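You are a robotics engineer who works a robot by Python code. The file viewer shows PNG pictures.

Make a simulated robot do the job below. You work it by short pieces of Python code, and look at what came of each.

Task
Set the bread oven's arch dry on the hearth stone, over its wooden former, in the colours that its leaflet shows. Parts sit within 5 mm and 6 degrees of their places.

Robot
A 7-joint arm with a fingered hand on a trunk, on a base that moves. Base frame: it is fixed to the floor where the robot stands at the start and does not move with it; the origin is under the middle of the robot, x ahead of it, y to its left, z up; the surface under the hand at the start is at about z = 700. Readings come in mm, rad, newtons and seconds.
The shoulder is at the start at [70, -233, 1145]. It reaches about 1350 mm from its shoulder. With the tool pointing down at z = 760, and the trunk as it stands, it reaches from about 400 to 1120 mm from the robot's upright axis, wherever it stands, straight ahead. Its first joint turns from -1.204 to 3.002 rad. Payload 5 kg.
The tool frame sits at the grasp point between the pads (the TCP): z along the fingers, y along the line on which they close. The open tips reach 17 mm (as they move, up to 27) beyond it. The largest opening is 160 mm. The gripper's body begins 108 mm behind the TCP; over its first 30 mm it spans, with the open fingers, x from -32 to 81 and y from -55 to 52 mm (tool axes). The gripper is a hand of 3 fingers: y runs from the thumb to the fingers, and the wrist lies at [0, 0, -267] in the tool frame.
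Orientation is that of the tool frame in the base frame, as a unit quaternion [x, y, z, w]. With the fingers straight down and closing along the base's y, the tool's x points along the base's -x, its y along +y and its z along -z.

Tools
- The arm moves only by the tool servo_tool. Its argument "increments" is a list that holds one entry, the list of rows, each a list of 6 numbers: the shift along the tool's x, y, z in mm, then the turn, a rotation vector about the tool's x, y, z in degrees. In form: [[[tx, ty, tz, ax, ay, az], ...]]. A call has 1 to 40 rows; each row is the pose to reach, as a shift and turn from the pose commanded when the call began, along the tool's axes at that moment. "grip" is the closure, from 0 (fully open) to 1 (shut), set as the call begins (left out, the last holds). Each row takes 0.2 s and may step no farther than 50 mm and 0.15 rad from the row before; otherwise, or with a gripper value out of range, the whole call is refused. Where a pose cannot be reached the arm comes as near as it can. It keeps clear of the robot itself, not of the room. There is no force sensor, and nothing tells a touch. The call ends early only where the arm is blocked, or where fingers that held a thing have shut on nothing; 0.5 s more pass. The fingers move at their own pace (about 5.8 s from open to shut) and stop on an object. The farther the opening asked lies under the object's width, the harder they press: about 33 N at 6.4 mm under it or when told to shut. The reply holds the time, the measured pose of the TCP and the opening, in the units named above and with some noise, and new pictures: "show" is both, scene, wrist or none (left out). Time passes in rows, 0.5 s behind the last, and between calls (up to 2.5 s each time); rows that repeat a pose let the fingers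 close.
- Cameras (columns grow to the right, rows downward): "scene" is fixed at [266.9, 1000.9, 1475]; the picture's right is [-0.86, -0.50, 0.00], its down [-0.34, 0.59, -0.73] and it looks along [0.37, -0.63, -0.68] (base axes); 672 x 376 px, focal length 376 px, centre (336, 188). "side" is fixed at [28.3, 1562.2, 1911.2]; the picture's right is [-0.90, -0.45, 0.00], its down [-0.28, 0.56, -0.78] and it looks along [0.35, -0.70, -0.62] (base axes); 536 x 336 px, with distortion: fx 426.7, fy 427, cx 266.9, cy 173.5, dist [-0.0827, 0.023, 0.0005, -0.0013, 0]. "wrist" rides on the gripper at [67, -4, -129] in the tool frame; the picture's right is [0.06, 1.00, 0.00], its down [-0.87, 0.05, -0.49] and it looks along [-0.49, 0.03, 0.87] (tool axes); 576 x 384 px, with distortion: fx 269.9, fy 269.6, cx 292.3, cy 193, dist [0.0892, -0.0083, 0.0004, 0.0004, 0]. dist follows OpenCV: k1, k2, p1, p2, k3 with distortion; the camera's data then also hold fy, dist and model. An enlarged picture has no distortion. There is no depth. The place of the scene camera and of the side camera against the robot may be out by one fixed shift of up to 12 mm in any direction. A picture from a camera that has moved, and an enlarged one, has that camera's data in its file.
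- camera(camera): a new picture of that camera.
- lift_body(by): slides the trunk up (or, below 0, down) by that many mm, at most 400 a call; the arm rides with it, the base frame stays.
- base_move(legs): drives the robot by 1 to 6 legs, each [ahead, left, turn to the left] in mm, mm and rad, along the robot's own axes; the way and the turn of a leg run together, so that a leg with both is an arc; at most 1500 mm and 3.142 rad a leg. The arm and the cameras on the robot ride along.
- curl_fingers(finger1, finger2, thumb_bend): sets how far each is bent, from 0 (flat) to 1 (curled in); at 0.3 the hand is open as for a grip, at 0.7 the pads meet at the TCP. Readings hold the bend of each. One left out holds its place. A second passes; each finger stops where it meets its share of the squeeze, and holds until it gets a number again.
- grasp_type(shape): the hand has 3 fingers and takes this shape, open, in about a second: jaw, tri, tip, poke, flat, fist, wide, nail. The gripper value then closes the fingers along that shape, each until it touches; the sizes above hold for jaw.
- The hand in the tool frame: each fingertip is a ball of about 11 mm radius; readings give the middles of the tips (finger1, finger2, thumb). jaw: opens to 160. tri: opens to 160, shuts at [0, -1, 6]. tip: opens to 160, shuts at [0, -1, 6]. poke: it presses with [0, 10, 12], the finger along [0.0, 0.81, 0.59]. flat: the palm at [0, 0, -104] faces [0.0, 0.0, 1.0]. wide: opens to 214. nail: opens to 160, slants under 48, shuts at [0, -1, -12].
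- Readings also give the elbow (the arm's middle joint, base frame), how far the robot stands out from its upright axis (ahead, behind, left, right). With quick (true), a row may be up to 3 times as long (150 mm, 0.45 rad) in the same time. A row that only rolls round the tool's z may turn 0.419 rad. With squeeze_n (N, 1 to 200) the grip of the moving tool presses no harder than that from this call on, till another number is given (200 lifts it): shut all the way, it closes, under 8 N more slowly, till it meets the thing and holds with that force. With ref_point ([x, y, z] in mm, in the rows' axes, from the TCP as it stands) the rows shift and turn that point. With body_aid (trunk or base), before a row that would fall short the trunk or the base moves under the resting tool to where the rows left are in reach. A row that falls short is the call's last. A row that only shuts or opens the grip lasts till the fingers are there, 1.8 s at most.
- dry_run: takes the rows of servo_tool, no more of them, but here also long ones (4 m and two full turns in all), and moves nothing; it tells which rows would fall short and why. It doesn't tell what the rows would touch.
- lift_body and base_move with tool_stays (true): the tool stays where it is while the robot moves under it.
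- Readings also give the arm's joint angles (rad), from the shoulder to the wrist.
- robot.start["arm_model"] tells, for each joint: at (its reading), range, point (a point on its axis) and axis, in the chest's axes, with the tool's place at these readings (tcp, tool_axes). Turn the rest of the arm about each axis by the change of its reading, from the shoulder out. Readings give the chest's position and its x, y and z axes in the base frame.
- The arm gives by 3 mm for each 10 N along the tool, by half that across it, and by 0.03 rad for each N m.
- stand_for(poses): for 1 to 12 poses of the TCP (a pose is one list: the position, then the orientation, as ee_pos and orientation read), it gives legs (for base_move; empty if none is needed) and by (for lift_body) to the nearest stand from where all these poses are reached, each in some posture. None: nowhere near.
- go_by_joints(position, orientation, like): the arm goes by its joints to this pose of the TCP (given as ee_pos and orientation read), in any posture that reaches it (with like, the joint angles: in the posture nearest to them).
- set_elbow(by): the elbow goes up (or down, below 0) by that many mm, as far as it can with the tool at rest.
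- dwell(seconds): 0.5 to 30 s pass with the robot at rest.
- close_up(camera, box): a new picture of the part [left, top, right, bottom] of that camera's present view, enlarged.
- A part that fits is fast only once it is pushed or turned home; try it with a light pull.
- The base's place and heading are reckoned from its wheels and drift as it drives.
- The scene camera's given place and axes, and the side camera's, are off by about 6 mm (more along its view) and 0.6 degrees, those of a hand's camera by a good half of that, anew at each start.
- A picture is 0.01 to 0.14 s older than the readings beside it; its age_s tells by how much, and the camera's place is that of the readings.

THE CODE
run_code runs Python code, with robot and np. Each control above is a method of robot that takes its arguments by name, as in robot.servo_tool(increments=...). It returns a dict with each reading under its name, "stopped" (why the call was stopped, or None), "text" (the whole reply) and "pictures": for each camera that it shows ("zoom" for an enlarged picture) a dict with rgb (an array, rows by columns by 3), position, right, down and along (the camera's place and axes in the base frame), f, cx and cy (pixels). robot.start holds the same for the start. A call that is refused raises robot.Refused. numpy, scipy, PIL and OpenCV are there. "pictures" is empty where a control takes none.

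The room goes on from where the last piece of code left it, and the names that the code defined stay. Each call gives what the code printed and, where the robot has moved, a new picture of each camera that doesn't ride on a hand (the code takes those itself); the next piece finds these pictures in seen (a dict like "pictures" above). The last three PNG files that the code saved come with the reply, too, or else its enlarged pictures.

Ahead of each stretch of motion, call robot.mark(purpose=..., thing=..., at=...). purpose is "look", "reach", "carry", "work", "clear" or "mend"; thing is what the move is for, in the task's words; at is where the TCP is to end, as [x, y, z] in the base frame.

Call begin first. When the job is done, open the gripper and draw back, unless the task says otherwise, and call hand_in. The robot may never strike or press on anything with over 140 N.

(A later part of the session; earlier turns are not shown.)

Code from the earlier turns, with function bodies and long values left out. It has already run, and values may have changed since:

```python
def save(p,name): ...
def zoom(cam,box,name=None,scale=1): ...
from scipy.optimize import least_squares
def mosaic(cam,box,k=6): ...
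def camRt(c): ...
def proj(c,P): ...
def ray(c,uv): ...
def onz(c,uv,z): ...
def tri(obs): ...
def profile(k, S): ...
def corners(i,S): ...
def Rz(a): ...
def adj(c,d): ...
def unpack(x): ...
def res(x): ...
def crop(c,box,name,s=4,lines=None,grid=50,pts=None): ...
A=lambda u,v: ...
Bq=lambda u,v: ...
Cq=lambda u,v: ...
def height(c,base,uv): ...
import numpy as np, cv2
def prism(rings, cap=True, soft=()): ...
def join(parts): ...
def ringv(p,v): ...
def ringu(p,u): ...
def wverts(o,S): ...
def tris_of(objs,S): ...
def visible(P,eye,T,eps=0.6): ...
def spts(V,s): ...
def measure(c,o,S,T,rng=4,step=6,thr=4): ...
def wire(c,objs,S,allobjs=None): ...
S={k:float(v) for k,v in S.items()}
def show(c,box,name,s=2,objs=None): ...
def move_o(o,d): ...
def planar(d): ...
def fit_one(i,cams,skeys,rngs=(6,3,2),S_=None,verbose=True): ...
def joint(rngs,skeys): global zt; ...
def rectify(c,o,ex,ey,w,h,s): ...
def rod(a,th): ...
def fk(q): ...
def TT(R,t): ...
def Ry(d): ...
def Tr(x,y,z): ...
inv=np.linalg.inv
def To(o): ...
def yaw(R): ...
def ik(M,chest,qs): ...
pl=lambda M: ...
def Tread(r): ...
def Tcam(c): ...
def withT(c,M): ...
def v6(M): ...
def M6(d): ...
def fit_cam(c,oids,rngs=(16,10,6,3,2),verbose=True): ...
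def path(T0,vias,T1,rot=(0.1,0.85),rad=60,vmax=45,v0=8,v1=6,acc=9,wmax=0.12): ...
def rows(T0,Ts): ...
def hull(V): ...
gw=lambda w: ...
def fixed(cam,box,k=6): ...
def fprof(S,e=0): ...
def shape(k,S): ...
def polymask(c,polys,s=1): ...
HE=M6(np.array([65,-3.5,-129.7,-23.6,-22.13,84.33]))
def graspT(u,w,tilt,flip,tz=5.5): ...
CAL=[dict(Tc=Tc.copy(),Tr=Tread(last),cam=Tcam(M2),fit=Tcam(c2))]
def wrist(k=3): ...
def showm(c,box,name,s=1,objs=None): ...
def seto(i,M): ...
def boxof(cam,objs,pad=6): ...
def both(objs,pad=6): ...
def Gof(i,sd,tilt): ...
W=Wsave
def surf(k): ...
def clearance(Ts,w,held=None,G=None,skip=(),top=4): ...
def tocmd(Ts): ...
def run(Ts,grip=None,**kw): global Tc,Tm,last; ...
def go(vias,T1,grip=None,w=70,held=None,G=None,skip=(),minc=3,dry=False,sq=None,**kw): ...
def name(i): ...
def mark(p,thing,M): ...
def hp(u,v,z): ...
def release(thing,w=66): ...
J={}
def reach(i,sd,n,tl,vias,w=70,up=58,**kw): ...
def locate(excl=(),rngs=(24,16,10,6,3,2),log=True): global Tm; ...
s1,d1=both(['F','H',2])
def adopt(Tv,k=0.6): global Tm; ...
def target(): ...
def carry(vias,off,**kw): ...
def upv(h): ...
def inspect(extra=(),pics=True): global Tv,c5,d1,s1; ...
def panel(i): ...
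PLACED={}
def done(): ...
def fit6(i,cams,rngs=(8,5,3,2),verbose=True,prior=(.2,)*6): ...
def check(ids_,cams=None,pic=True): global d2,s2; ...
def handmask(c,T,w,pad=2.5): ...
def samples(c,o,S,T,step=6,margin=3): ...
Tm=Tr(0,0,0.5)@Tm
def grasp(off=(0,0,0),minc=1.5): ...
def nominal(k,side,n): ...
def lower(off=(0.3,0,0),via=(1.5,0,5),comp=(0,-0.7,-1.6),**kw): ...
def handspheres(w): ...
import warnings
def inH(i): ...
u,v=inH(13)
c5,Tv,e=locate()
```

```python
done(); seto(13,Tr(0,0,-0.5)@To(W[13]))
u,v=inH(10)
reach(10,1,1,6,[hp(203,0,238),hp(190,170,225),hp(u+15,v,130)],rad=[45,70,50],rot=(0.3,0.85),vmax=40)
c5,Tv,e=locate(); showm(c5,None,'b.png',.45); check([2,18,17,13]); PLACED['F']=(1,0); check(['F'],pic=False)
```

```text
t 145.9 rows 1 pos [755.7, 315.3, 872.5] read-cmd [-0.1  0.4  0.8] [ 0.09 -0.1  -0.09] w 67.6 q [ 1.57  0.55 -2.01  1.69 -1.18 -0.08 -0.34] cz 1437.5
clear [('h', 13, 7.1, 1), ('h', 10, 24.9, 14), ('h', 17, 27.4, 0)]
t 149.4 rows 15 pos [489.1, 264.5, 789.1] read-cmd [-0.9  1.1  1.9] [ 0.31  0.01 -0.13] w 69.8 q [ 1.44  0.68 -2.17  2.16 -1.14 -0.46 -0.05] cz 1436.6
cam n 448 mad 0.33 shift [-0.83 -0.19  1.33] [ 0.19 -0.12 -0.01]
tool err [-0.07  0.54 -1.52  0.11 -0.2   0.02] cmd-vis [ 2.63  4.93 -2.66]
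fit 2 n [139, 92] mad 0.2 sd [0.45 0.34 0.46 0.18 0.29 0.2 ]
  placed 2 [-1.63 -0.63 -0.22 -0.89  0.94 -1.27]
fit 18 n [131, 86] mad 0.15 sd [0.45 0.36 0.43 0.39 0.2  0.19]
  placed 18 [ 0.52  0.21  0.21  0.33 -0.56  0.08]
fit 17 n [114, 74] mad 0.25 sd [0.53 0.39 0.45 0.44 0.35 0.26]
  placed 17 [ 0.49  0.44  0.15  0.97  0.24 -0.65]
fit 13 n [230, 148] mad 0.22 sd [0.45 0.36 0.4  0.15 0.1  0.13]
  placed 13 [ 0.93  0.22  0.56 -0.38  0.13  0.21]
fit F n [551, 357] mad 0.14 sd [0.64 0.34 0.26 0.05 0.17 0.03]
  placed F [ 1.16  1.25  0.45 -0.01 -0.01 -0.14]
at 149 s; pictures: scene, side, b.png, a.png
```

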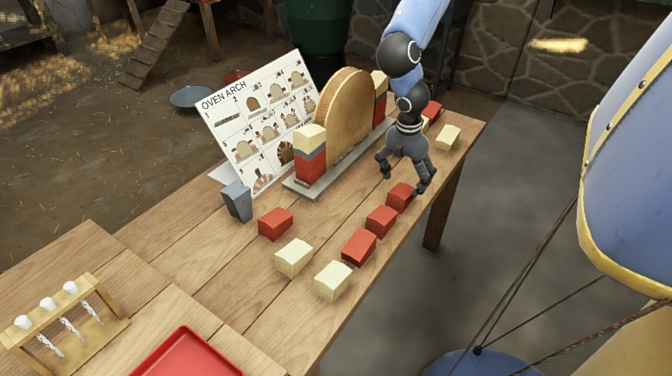

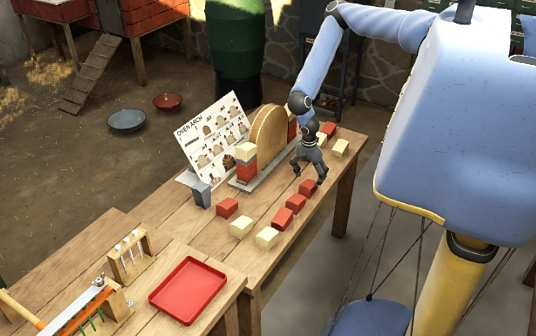

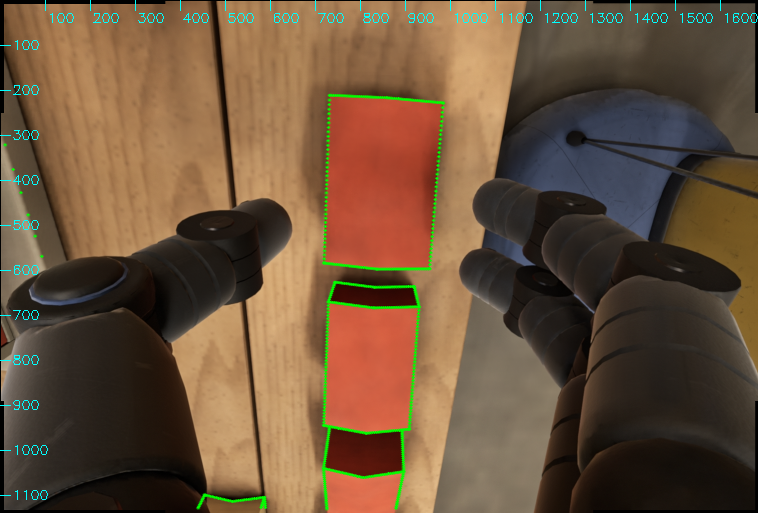

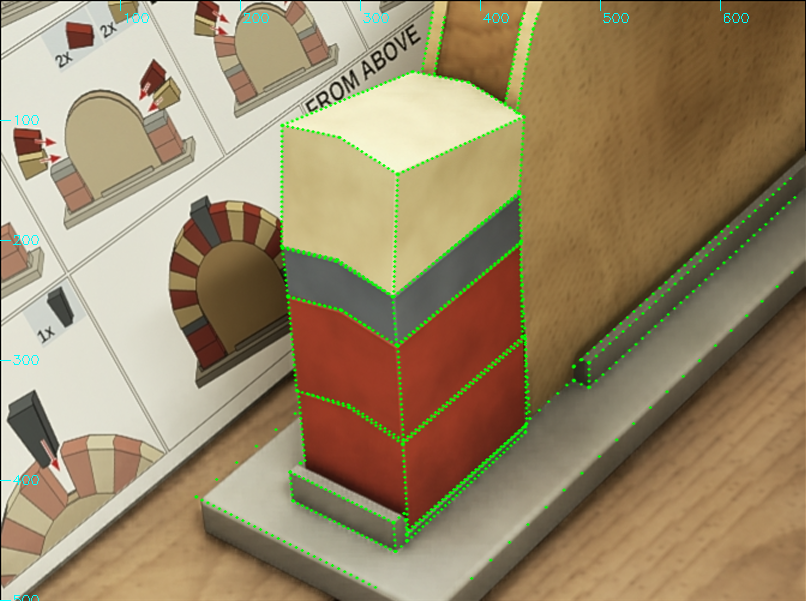

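```python
def jfit(cw,fx,free,rngs=(4,3,2),pri=None):
    # wrist camera and the poses of the free parts together
    Mi={i:To(W[i]) for i in free}; pri=pri or {}
    for rng in rngs:
        T=tris_of(W.values(),S); Mw={i:measure(cw,W[i],S,T,rng*1.5) for i in W}; Mf={i:[measure(c,W[i],S,T,rng,step=4) for c in fx] for i in free}
        st_=[i for i in W if i not in free]; P=np.concatenate([spts(wverts(W[i],S),Mw[i][0]) for i in st_]); uv0,n0,w0=[np.concatenate([Mw[i][j] for i in st_]) for j in (1,2,3)]
        V0={i:shape(W[i]['k'],S)[0] for i in free}; M0={i:To(W[i]) for i in free}
        def f(x):
            c=adj(cw,x[:6]); r=[((proj(c,P)-uv0)*n0).sum(1)*w0*.6,x[:6]*[.1,.1,.1,1,1,1]]
            for j,i in enumerate(free):
                A=M0[i]@M6(x[6+6*j:]); V=V0[i]@A[:3,:3].T+A[:3,3]
                for cc,k,(s,uv,n,w) in zip([c]+fx,[.6,1,1],[Mw[i]]+Mf[i]):
                    if len(s): r.append(((proj(cc,spts(V,s))-uv)*n).sum(1)*w*k)
                r+=[v6(inv(Mi[i])@A)*np.array(pri.get(i,(1,1,1,1.5,1.5,1.5)))/3]*9
            return np.concatenate(r)
        s=least_squares(f,np.zeros(6+6*len(free)),loss='cauchy',f_scale=max(0.5,rng/4),max_nfev=25); cw=adj(cw,s.x[:6])
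        for j,i in enumerate(free): seto(i,M0[i]@M6(s.x[6+6*j:]))
    return cw
def err(i,sn=None): return v6(inv(To(W['H'])@nominal(W[i]['k'],*(sn or PLACED[i])))@To(W[i]))
def inspect(pics=True,more=()):
    global s1,d1,c5,Tv
    i=J['i']; c5,Tv,e=locate(excl=(i,)); Tt=target()
    seto(i,Tv@inv(J['G'])); print('pred',v6(inv(Tt)@To(W[i])))
    prev=[j for j in PLACED if W[j]['k']=='W' and PLACED[j]==(J['sd'],J['n']-1)]+list(more)
    s1,d1=both([i,'F',*prev],6)
    fit6(i,[s1,d1,c5],(10,6,4)); c5=jfit(c5,[s1,d1],[i,'F']+prev,(3,2),{i:(.2,)*6}); Tv=Tcam(c5)@inv(HE)
    print('HELD',v6(inv(Tt)@To(W[i])),' F',err('F'),[(j,err(j)) for j in prev])
    if pics: panel(i)
def pre(off): return (inv(To(W['H']))@target()@Tr(*off)@J['G'])[:3,3]-[0,0,S['HH']]
adopt(Tv); grasp()
p=pre((11,0,13))
carry([upv(170),hp(p[0]+18,0,p[2]+28)],(11,0,13),rad=[80,35],rot=(0.2,0.75),vmax=36)
inspect()
```

```text
clear [('h', 10, 8.1, 2), ('h', 'table', 11.6, 4), ('h', 11, 40.4, 3)]
t 150.7 rows 5 pos [490.1, 264.5, 728.8] read-cmd [-0.4  1.4  1.1] [ 0.19  0.02 -0.23] w 69.8 q [ 1.36  0.66 -2.2   2.06 -1.06 -0.51 -0.12] cz 1436.1
t 152.3 rows 1 pos [490.2, 264.5, 728.5] read-cmd [-0.3  1.4  0.8] [ 0.27  0.1  -0.23] w 48.6 q [ 1.36  0.66 -2.2   2.06 -1.06 -0.51 -0.13] cz 1436.1
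[[15.0, 35.5, 5.6], [-15.0, 35.5, 5.4], [0.2, -35.1, 4.3]]
clear [('p', 'table', 9.1, 0), ('p', 'F', 10.4, 16), ('p', 13, 12.9, 16)]
t 156.1 rows 17 pos [756.5, 312.0, 932.3] read-cmd [0.6 1.7 1.9] [-0.02  0.12  0.33] w 48.6 q [ 1.63  0.68 -1.98  1.78 -1.07  0.01 -0.4 ] cz 1437.2
cam n 487 mad 0.35 shift [-0.19  1.69  0.85] [-0.36 -0.17  0.32]
tool err [-0.96  0.38 -0.22  0.16  0.35 -0.35] cmd-vis [ 2.93  3.98 -3.  ]
pred [11.8   0.28 13.15 -0.12  0.35  0.36]
fit 10 n [173, 104, 240] mad 0.26 sd [0.06 0.06 0.03 0.1  0.11 0.04]
HELD [10.37  0.12 14.07 -0.85  0.46  0.38]  F [ 0.44  0.64  0.03 -0.05 -0.08 -0.18] [(13, array([ 1.31,  0.71,  0.85,  0.51, -0.54,  0.38]))]
at 156 s; pictures: scene, side, a.png
```

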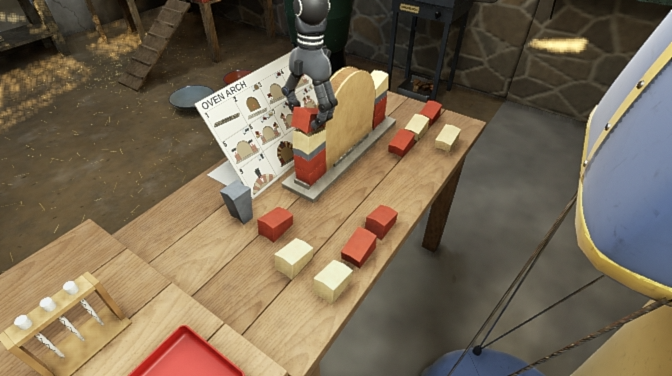

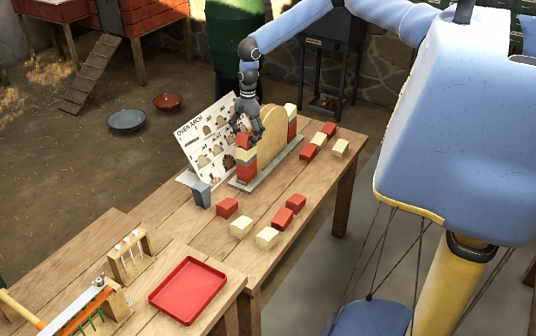

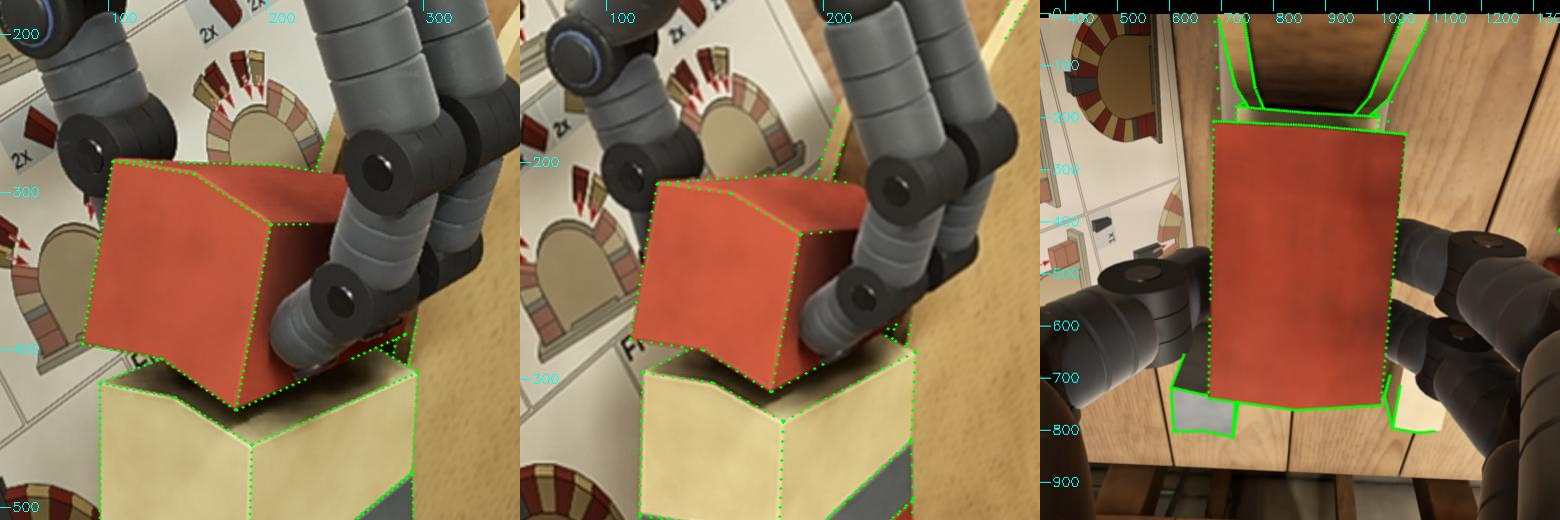

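```python
lower(off=(0.6,0,0),via=(2.5,0,4),comp=(0.5,-0.9,-1.8)); inspect()
```

```text
clear [('p', 13, -2.0, 4), ('p', 'F', -1.9, 4), ('h', 13, 9.8, 4)]
t 157.4 rows 5 pos [757.0, 306.2, 916.4] read-cmd [0.5 3.2 3.8] [-0.04 -0.1   0.21] w 48.6 q [ 1.61  0.69 -1.98  1.76 -1.06  0.02 -0.42] cz 1436.5
cam n 492 mad 0.28 shift [0.53 0.85 2.06] [ 0.04 -0.02 -0.06]
tool err [-1.28 -0.55 -1.97  0.03 -0.05  0.06] cmd-vis [ 1.84  3.44 -4.59]
pred [ 0.84 -1.17  0.27 -0.03 -0.05 -0.06]
fit 10 n [155, 100, 238] mad 0.37 sd [0.06 0.07 0.04 0.11 0.1  0.04]
HELD [ 0.64 -1.18  0.65 -0.16  0.54 -0.04]  F [ 0.18  0.53  0.01 -0.08 -0.02 -0.17] [(13, array([ 1.7 ,  0.64,  0.78,  0.32, -0.87,  0.49]))]
at 157 s; pictures: scene, side, a.png
```

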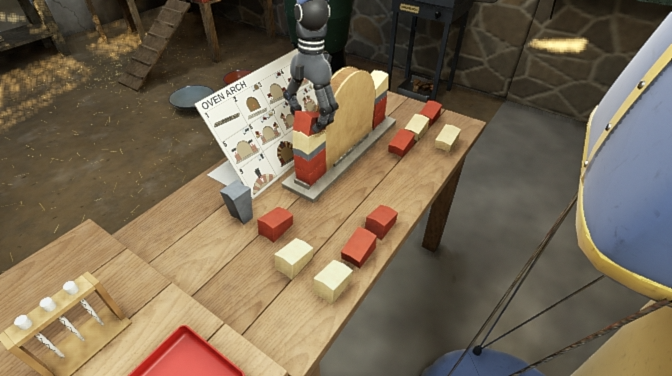

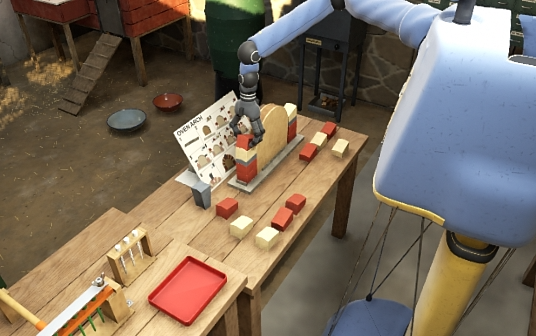

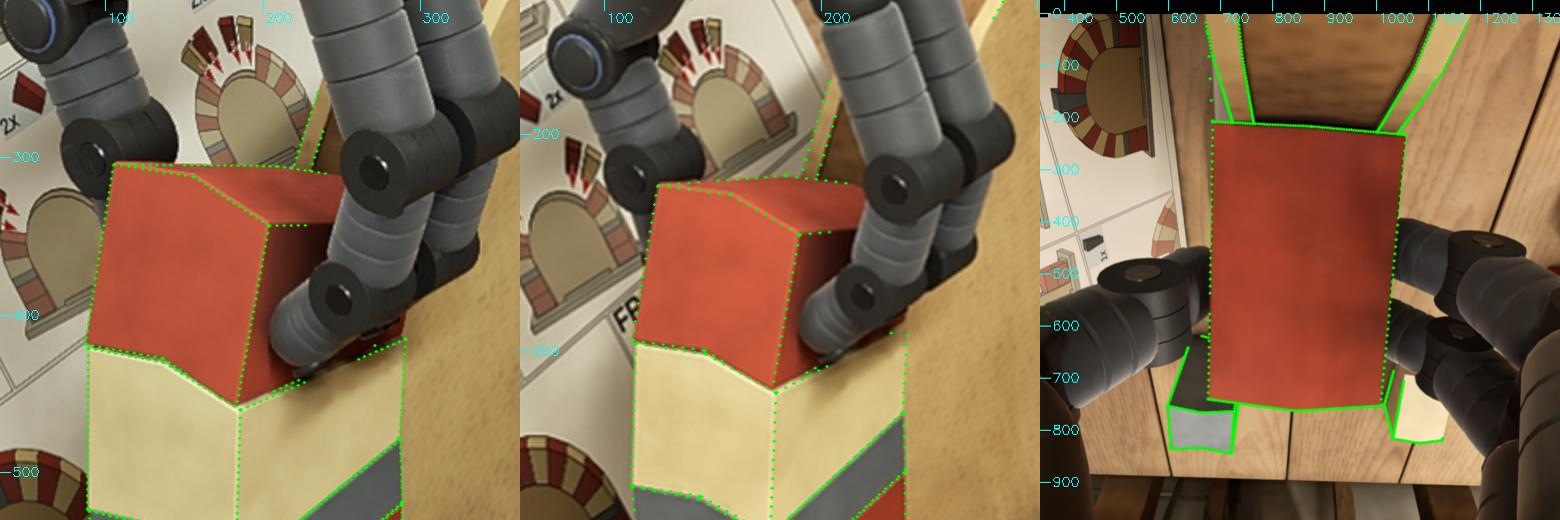

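```python
def tcpH(): return (inv(To(W['H']))@Tm)[:3,3]-[0,0,S['HH']]
def out(d=82,ang=25):
    # way out of the set brick: along its bed normal, leaning outward
    return Tm[:3,3]+target()[:3,:3]@np.array([np.sin(np.radians(ang)),0,np.cos(np.radians(ang))])*d
def toH(p): return (inv(To(W['H']))@np.r_[p,1])[:3]-[0,0,S['HH']]
o=out(85,26); oh=toH(o); done()
u,v=inH(12)
reach(12,-1,1,8,[o,hp(oh[0]+70,140,oh[2]-5),hp(u-8,v,135)],rad=[45,70,50],rot=(0.3,0.85),vmax=40)
c5,Tv,e=locate(); showm(c5,None,'b.png',.45); check([13,10],pic=False)
```

```text
t 158.6 rows 1 pos [756.2, 303.2, 912.6] read-cmd [-0.3  0.2  0. ] [-0.12 -0.01  0.06] w 68.4 q [ 1.61  0.69 -1.98  1.76 -1.06  0.02 -0.42] cz 1437.2
clear [('h', 10, 8.0, 0), ('h', 13, 24.1, 0), ('h', 12, 24.5, 14)]
t 162.2 rows 15 pos [507.7, 472.4, 788.4] read-cmd [-1.   3.   2.5] [0.3  0.06 0.12] w 69.5 q [ 1.37  0.47 -2.05  2.08 -0.98 -0.44  0.02] cz 1436.4
cam n 678 mad 0.25 shift [-0.62  0.4  -0.24] [ 0.26  0.13 -0.12]
tool err [-0.88  0.8  -0.01 -0.14 -0.25  0.14] cmd-vis [ 3.23  3.44 -2.6 ]
fit 13 n [179, 113] mad 0.2 sd [0.48 0.35 0.41 0.16 0.17 0.12]
  placed 13 [ 1.72  0.67  0.8   0.61 -0.83  0.31]
fit 10 n [228, 141] mad 0.22 sd [0.67 0.44 0.31 0.16 0.08 0.12]
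  placed 10 [ 0.97 -1.08  0.79  0.53  0.36  0.2 ]
at 162 s; pictures: scene, side, b.png
```

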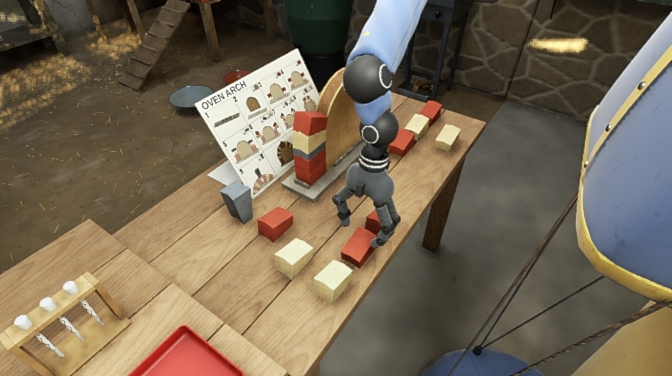

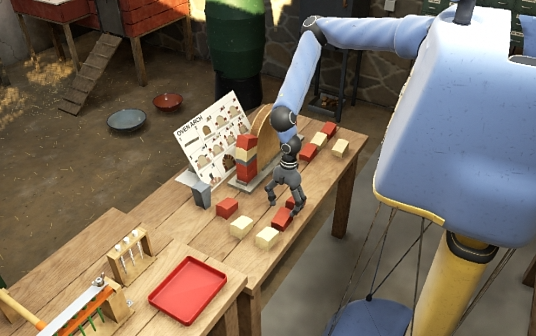

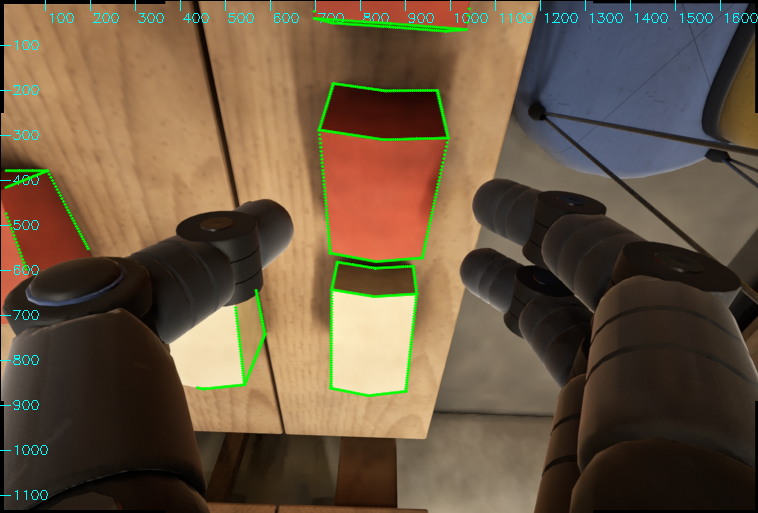

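```python
adopt(Tv); grasp()
p=pre((11,0,13))
carry([upv(115),hp(p[0]-15,155,p[2]+28),hp(p[0]-14,0,p[2]+26)],(11,0,13),rad=[60,80,28],rot=(0.2,0.75),vmax=42)
inspect()
```

```text
clear [('h', 12, 8.1, 2), ('h', 'table', 11.1, 4), ('h', 11, 40.3, 2)]
t 163.6 rows 5 pos [510.2, 471.2, 729.1] read-cmd [0.7 2.8 1.3] [-0.21  0.    0.12] w 69.5 q [ 1.3   0.46 -2.09  1.99 -0.92 -0.47 -0.07] cz 1436.7
t 165.1 rows 1 pos [509.7, 471.3, 728.7] read-cmd [0.2 2.9 0.9] [-0.12 -0.08  0.03] w 49.3 q [ 1.29  0.46 -2.09  1.99 -0.92 -0.48 -0.07] cz 1436.6
[[15.2, 34.1, 5.8], [-15.1, 34.5, 6.0], [-0.3, -35.1, 4.0]]
clear [('p', 'table', 9.3, 0), ('p', 'F', 11.8, 23), ('p', 9, 13.1, 23)]
t 170.5 rows 24 pos [724.3, -49.3, 930.2] read-cmd [-0.4  1.8 -0.2] [ 0.01  0.08 -0.13] w 48.3 q [ 1.73  1.03 -2.12  1.69 -1.22 -0.05 -0.83] cz 1436.4
cam n 923 mad 0.32 shift [-0.43 -2.07 -1.18] [ 0.19 -0.08 -0.22]
tool err [ 1.52 -0.1   1.17  0.04 -0.19  0.23] cmd-vis [ 3.27  5.07 -1.58]
pred [12.25  0.13 11.65  0.01  0.19 -0.23]
fit 12 n [106, 76, 374] mad 0.49 sd [0.05 0.05 0.05 0.08 0.03 0.04]
HELD [11.52  0.2  12.11  0.32 -0.23 -0.23]  F [-0.36  0.31 -0.3  -0.04  0.02 -0.19] [(9, array([ 2.06,  1.28,  0.16, -1.37, -0.09, -0.2 ]))]
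at 170 s; pictures: scene, side, a.png
```

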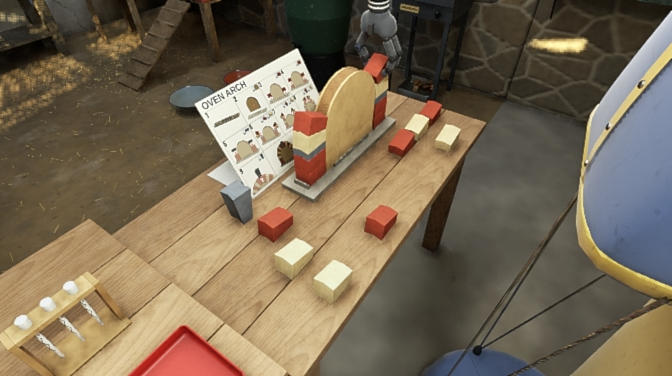

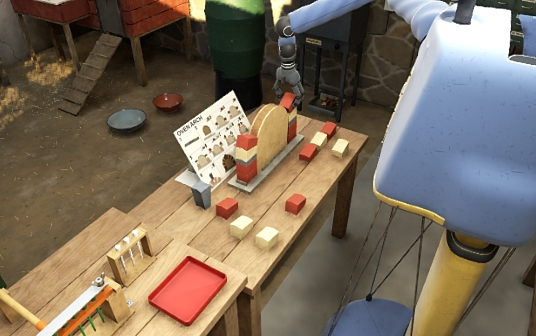

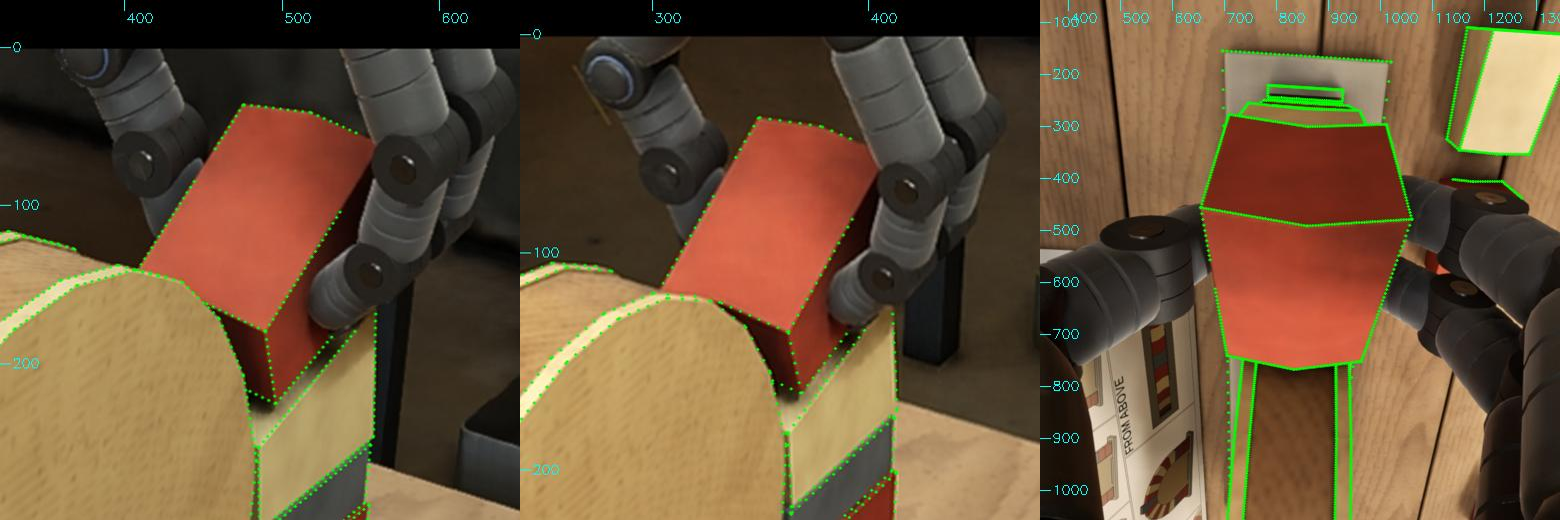

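```python
lower(off=(0.6,0.2,-0.2),via=(2.5,0.2,4),comp=(0,0,-1.8)); inspect()
```

```text
clear [('p', 9, -1.1, 4), ('p', 'F', -1.1, 4), ('h', 9, 10.9, 4)]
t 171.7 rows 5 pos [726.2, -42.8, 916.2] read-cmd [0.6 0.8 2.1] [ 0.34  0.29 -0.22] w 48.3 q [ 1.71  1.02 -2.12  1.67 -1.2  -0.05 -0.83] cz 1436.5
cam n 850 mad 0.36 shift [ 0.94 -0.87  2.46] [ 0.14 -0.04 -0.16]
tool err [ 0.67 -1.21 -2.54  0.01 -0.15  0.16] cmd-vis [ 1.8   5.59 -3.75]
pred [ 1.14  1.43  0.48 -0.02  0.14 -0.17]
fit 12 n [84, 58, 373] mad 0.44 sd [0.05 0.05 0.05 0.08 0.03 0.04]
HELD [ 1.01  1.13  0.62 -0.27  0.33 -0.05]  F [-0.29  0.39 -0.13 -0.06  0.1  -0.18] [(9, array([ 1.84,  0.9 ,  0.11, -1.31,  0.05, -0.2 ]))]
at 172 s; pictures: scene, side, a.png
```

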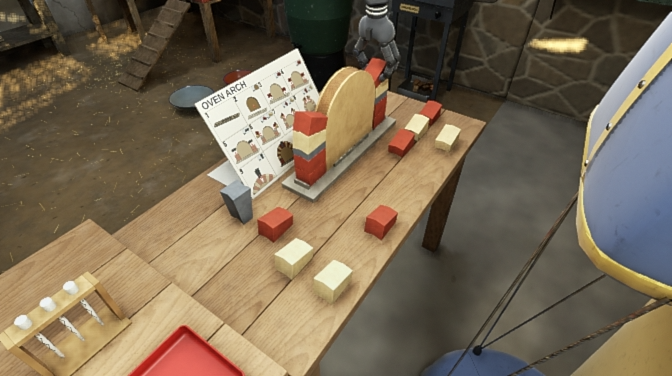

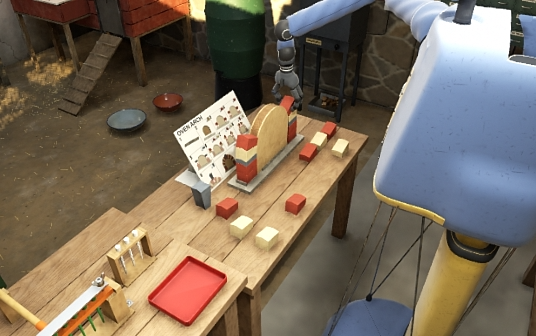

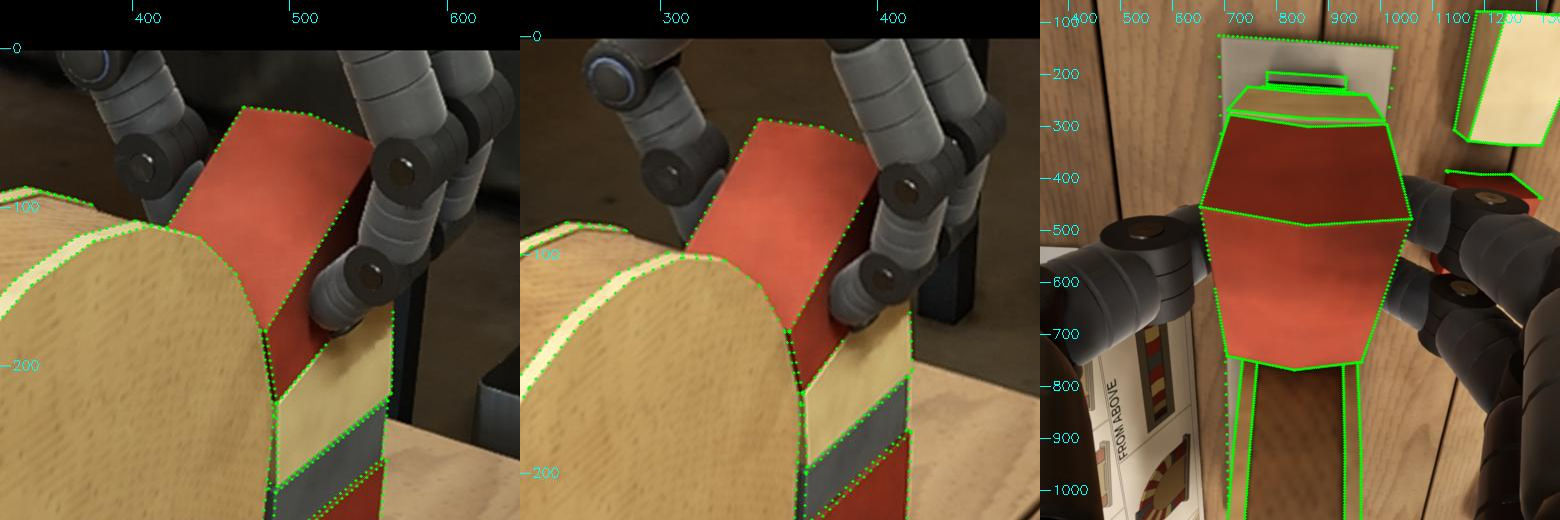

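```python
o=out(85,26); oh=toH(o); done()
u,v=inH(6)
reach(6,-1,2,17,[o,hp(oh[0]-25,175,oh[2]-5),hp(u-8,v,135)],rad=[45,70,50],rot=(0.25,0.85),vmax=40)
c5,Tv,e=locate(); showm(c5,None,'b.png',.45); check([9,12],pic=True)
```

```text
t 172.8 rows 1 pos [725.0, -41.8, 916.0] read-cmd [-0.6  1.8  1.9] [ 0.34  0.13 -0.21] w 67.5 q [ 1.7   1.02 -2.12  1.67 -1.2  -0.05 -0.83] cz 1436.4
clear [('h', 12, 7.3, 1), ('h', 6, 22.7, 14), ('h', 9, 25.3, 0)]
t 176.3 rows 15 pos [460.4, -87.6, 788.8] read-cmd [0.6 1.3 1.8] [0.04 0.32 0.16] w 69.4 q [ 1.55  1.5  -2.26  1.89 -0.77  0.06 -1.18] cz 1435.9
cam n 862 mad 0.3 shift [1.21 0.09 0.77] [-0.16  0.23  0.22]
tool err [ 0.01 -0.43 -0.49 -0.27  0.18 -0.14] cmd-vis [ 2.57  5.24 -1.63]
fit 9 n [58, 38] mad 0.09 sd [0.81 0.44 0.45 0.45 0.39 0.15]
  placed 9 [ 1.98  0.94  0.16 -0.76  0.03 -0.33]
fit 12 n [138, 92] mad 0.14 sd [0.54 0.33 0.46 0.21 0.5  0.28]
  placed 12 [ 1.08  1.49  0.68  0.08 -1.47 -0.91]
at 176 s; pictures: scene, side, b.png, a.png
```

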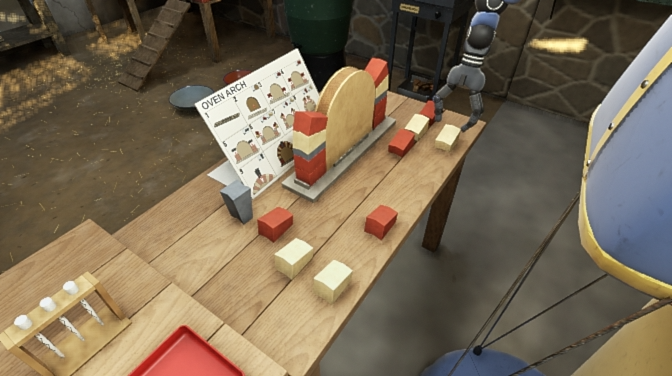

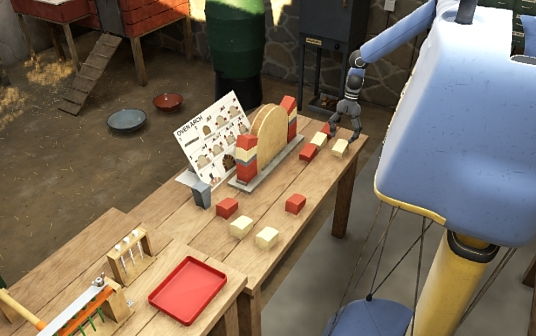

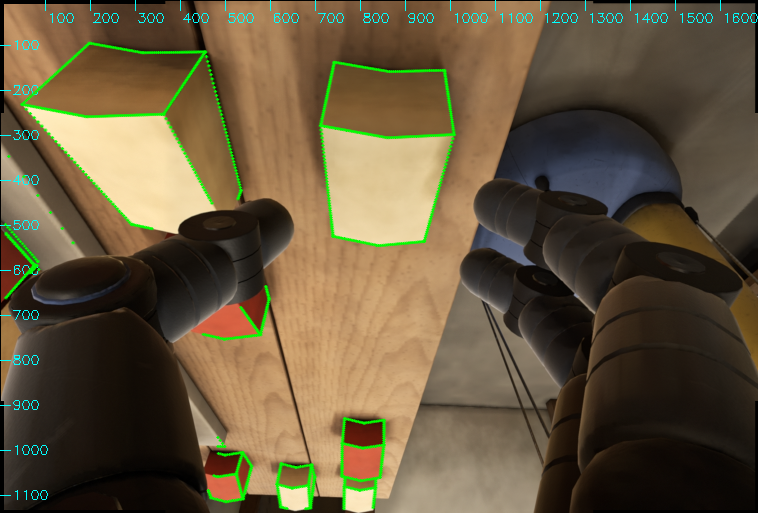

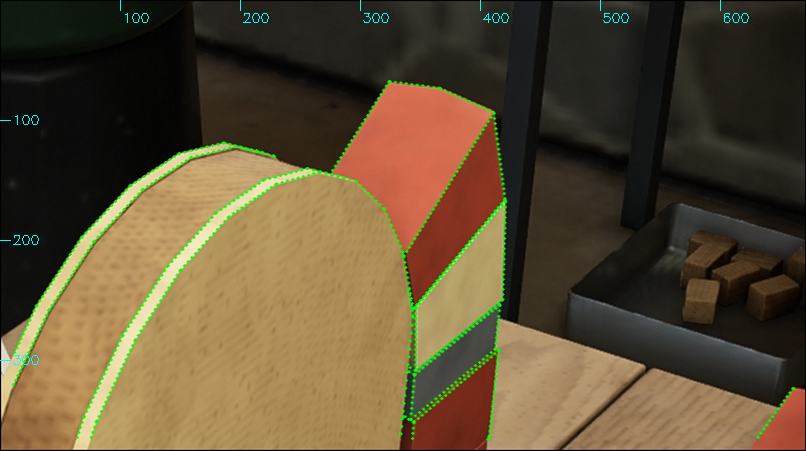

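```python
def check(ids_,cams=None,pic=True):
    global s2,d2
    s2,d2=both(ids_,10)
    for i in ids_:
        fit6(i,[s2,d2]+(cams or []),(4,3,2),prior=(.5,1.5,1.5,2,4,1.5)); print('  placed',i,err(i))
    if pic: showm(s2,None,'a.png',min(1.2,1000/max(s2['rgb'].shape)))
seto(12,To(W['H'])@nominal('W',-1,1)@Tr(1,1.1,0.2)); check([12],pic=False)
adopt(Tv); grasp()
p=pre((13,0,12))
carry([upv(175),hp(p[0]-18,90,p[2]+32),hp(p[0]-10,0,p[2]+26)],(13,0,12),rad=[80,50,25],rot=(0.2,0.75),vmax=36)
inspect()
```

```text
fit 12 n [139, 92] mad 0.08 sd [0.59 0.36 0.51 0.16 0.21 0.14]
  placed 12 [ 1.25  1.51  0.4  -0.3   0.01  0.09]
clear [('h', 6, 8.1, 2), ('h', 'table', 8.8, 4), ('h', 4, 16.3, 4)]
t 177.7 rows 5 pos [459.4, -87.6, 728.5] read-cmd [ 0.   1.1 -0. ] [ 0.41 -0.01 -0.02] w 69.4 q [ 1.31  1.44 -2.15  1.81 -0.64  0.06 -1.19] cz 1436.0
t 180.0 rows 1 pos [458.6, -87.3, 727.8] read-cmd [-0.8  1.4 -0.7] [ 0.18  0.1  -0.18] w 48.8 q [ 1.31  1.44 -2.15  1.81 -0.64  0.06 -1.19] cz 1435.9
[[14.5, 34.7, 5.6], [-15.2, 34.5, 5.8], [-0.3, -33.8, 4.2]]
clear [('p', 'table', 9.0, 0), ('p', 12, 12.1, 17), ('p', 'F', 13.2, 17)]
t 184.2 rows 18 pos [726.0, -24.8, 973.5] read-cmd [-0.1  1.1  1.1] [0.05 0.09 0.01] w 48.5 q [ 1.81  0.98 -2.15  1.75 -1.31 -0.08 -0.73] cz 1434.5
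cam n 656 mad 0.3 shift [-0.68 -3.5  -0.49] [ 0.36 -0.39 -0.03]
tool err [ 2.5  -0.53  0.71  0.35 -0.39  0.09] cmd-vis [ 2.27  7.86 -1.41]
pred [14.99  0.71 10.65  0.31  0.39 -0.19]
fit 6 n [139, 94, 376] mad 0.74 sd [0.05 0.04 0.05 0.07 0.03 0.04]
HELD [14.61  0.81 11.96  0.71  0.14 -0.36]  F [-1.54 -0.42 -1.07 -0.04 -0.03 -0.24] [(12, array([ 1.41,  1.44,  0.32, -0.8 ,  0.02,  0.08]))]
at 184 s; pictures: scene, side, a.png
```

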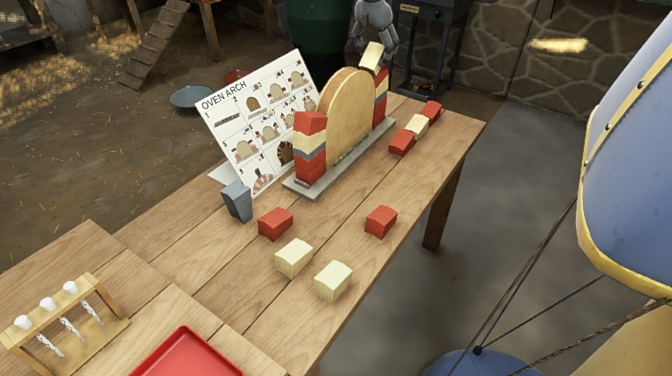

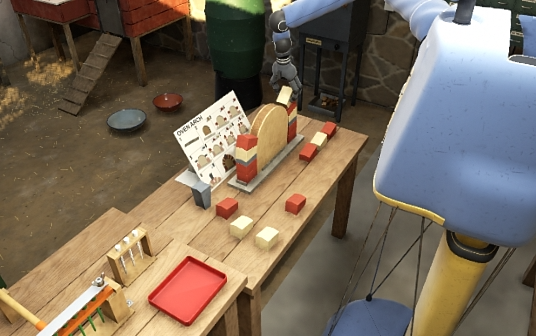

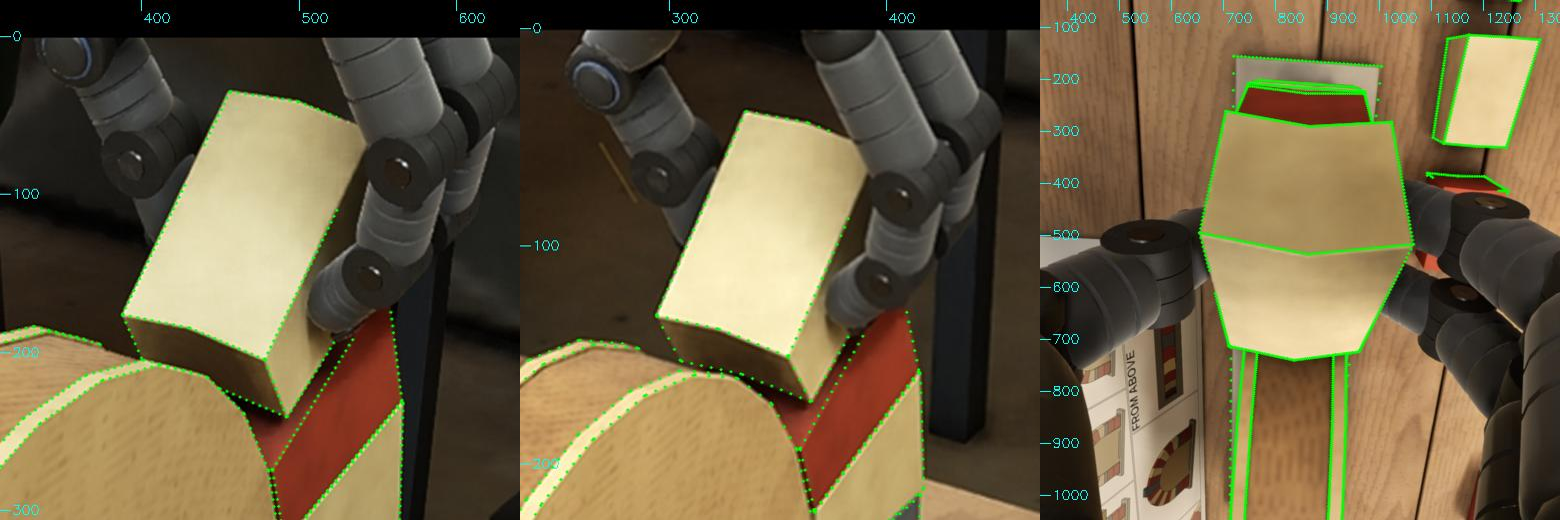

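```python
_shape3=shape
def shape(k,S):
    if k=='W':
        T=S['T']/2; p,n=profile(k,S); p=p-np.array([[0,S['db']],[0,S['db']],[0,0],[0,0]])
        d=p[3]-p[0]; d=d/np.linalg.norm(d); e=np.array([d[1],-d[0]])
        q=p+np.array([S['hb'],S['hb'],S['h'],S['h']])[:,None]*d+np.array([S['eb'],S['eb'],S['et'],S['et']])[:,None]*e
        return prism([ringv(p,-T),ringv(q,0),ringv(p,T)])
    return _shape3(k,S)
S.update(db=0.,eb=0.,et=0.)
def fitshape(i,cams,keys,rngs=(3,2,2)):
    S1=dict(S); o=dict(W[i])
    for rng in rngs:
        T=np.concatenate([tris_of([W[j] for j in W if j!=i],S),tris_of([o],S1)]); M=[measure(c,o,S1,T,rng*(2 if c['cam']=='wrist' else 1),step=4) for c in cams]
        def f(x):
            S2=dict(S1); S2.update({k:S1[k]+v for k,v in zip(keys,x[9:])}); A=To(o)@M6(x); V=shape(o['k'],S2)[0]@A[:3,:3].T+A[:3,3]
            return np.concatenate([((proj(c,spts(V,s)+(x[6:9] if c['cam']=='wrist' else 0))-uv)*n).sum(1)*w for c,(s,uv,n,w) in zip(cams,M) if len(s)]+[x*.3])
        s=least_squares(f,np.zeros(9+len(keys)),loss='cauchy',f_scale=.7); x=s.x; A=To(o)@M6(x); o.update(R=A[:3,:3],t=A[:3,3]); S1.update({k:S1[k]+v for k,v in zip(keys,x[9:])})
    print({k:round(float(S1[k]),2) for k in keys},'mad',np.median(np.abs(s.fun)).round(2),'wrist shift',x[6:9],v6(inv(To(W[i]))@To(o))); return S1
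S1=fitshape(6,[s1,d1,c5],['LW','r','a','h','hb','eb','et'])
S1=fitshape(6,[s1,d1,c5],['LW','r','a','h','hb','eb','et','T'])
```

```text
{'LW': 80.38, 'r': 138.39, 'a': 13.85, 'h': 5.53, 'hb': 4.46, 'eb': 0.43, 'et': -0.22} mad 0.12 wrist shift [ 0.3   0.24 -0.73] [-1.28 -0.88  1.98  0.29 -0.38  0.1 ]
{'LW': 80.89, 'r': 137.26, 'a': 13.8, 'h': 3.89, 'hb': 4.06, 'eb': 0.77, 'et': 0.48, 'T': 53.9} mad 0.17 wrist shift [ 0.43 -0.05 -1.08] [-1.76 -1.14  2.32 -0.05  0.29  0.28]
at 184 s; pictures: none, as the robot has not moved
```

```python
def fitshape(i,cams,keys,rngs=(3,2,2)):
    S1=dict(S); o=dict(W[i]); cams=list(cams); tot=np.zeros(3)
    for rng in rngs:
        T=np.concatenate([tris_of([W[j] for j in W if j!=i],S),tris_of([o],S1)]); M=[measure(c,o,S1,T,rng*(2 if c['cam']=='wrist' else 1),step=4) for c in cams]
        def f(x):
            S2=dict(S1); S2.update({k:S1[k]+v for k,v in zip(keys,x[9:])}); A=To(o)@M6(x); V=shape(o['k'],S2)[0]@A[:3,:3].T+A[:3,3]
            return np.concatenate([((proj(c,spts(V,s)-(x[6:9] if c['cam']=='wrist' else 0))-uv)*n).sum(1)*w for c,(s,uv,n,w) in zip(cams,M) if len(s)]+[x*.3])
        s=least_squares(f,np.zeros(9+len(keys)),loss='cauchy',f_scale=.7); x=s.x; A=To(o)@M6(x); o.update(R=A[:3,:3],t=A[:3,3]); S1.update({k:S1[k]+v for k,v in zip(keys,x[9:])})
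        cams[-1]=adj(cams[-1],np.r_[x[6:9],0,0,0]); tot+=x[6:9]
    print({k:round(float(S1[k]),2) for k in keys},'n',[len(m[0]) for m in M],'mad',np.median(np.abs(s.fun)).round(2),'wrist shift',tot,v6(inv(To(W[i]))@To(o))); return S1
S1=fitshape(6,[s1,d1,c5],['LW','r','a','h','hb','eb','et'])
S2=fitshape(6,[s1,d1,c5],['LW','r','a','h','hb'])
S3=fitshape('F',[s1,d1,c5],['FT','Fp','Fr','FH'])
```

```text
{'LW': 80.61, 'r': 135.53, 'a': 14.04, 'h': 4.99, 'hb': 5.41, 'eb': 0.29, 'et': -0.04} n [149, 101, 381] mad 0.14 wrist shift [-1.26  3.22  1.65] [-2.16 -1.56  2.73 -0.05  0.33  0.04]
{'LW': 80.61, 'r': 134.94, 'a': 14.08, 'h': 5.02, 'hb': 4.98} n [149, 101, 381] mad 0.14 wrist shift [-1.16  3.    1.52] [-2.04 -1.45  2.54 -0.05  0.36  0.04]
{'FT': 45.94, 'Fp': 5.85, 'Fr': 139.61, 'FH': 125.68} n [475, 306, 400] mad 0.17 wrist shift [-1.22  3.07  2.06] [ 1.9   1.11  0.4  -0.08  0.13 -0.02]
at 184 s; pictures: none, as the robot has not moved
```

```python
def calib():
    global XR,HR
    C=CAL[1:]
    def f(x):
        X=Tr(700,150,850)@M6(x[:6])@Tr(-700,-150,-850); H=M6(x[6:12]); r=[]
        for c in C:
            P=X@c['cam']@H; r+=list(c['fit'][:3,3]-P[:3,3])+list(v6(c['fit']@inv(P))[3:]/.2)
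        return np.array(r+list(x*.05))
    s=least_squares(f,np.zeros(12),loss='soft_l1'); XR=Tr(700,150,850)@M6(s.x[:6])@Tr(-700,-150,-850); HR=M6(s.x[6:]); R_=s.fun[:-12].reshape(-1,6)*[1,1,1,.2,.2,.2]
    print(s.x,'rms',R_.std(0)); return R_
R_=calib(); print(R_[-12:])
Pp=XR@c5['read']@HR; print('after jfit',Tcam(c5)[:3,3]-Pp[:3,3],v6(Tcam(c5)@inv(Pp))[3:])
showm(c5,None,'b.png',.9)
```

```text
[-1.62 -5.93 -1.01  0.05 -0.09 -0.01  0.83  2.13 -0.73 -0.04  0.22 -0.14] rms [0.77 1.09 0.83 0.15 0.09 0.08]
[[-0.47 -0.74 -0.39  0.14 -0.06 -0.05]
 [ 1.01 -0.19 -1.15  0.03  0.1   0.05]
 [-0.59 -0.16 -0.04 -0.12  0.03 -0.03]
 [-0.33  0.8   0.62 -0.19 -0.02 -0.08]
 [ 0.53 -0.71 -0.24 -0.01  0.07  0.13]
 [-0.89  1.53  1.78 -0.3  -0.1  -0.04]
 [-0.51  0.51  0.11 -0.18  0.16 -0.04]
 [ 1.46  0.28 -0.86 -0.1   0.09 -0.03]
 [-0.47 -1.4   0.9   0.19 -0.01 -0.03]
 [ 1.71 -0.66  0.93  0.12  0.04 -0.07]
 [ 0.11  0.65  0.46  0.05  0.12  0.07]
 [ 0.14 -4.95 -0.58  0.52  0.01 -0.17]]
after jfit [ 1.5  -3.55 -0.83] [ 0.31  0.19 -0.18]
at 184 s; pictures: b.png
```

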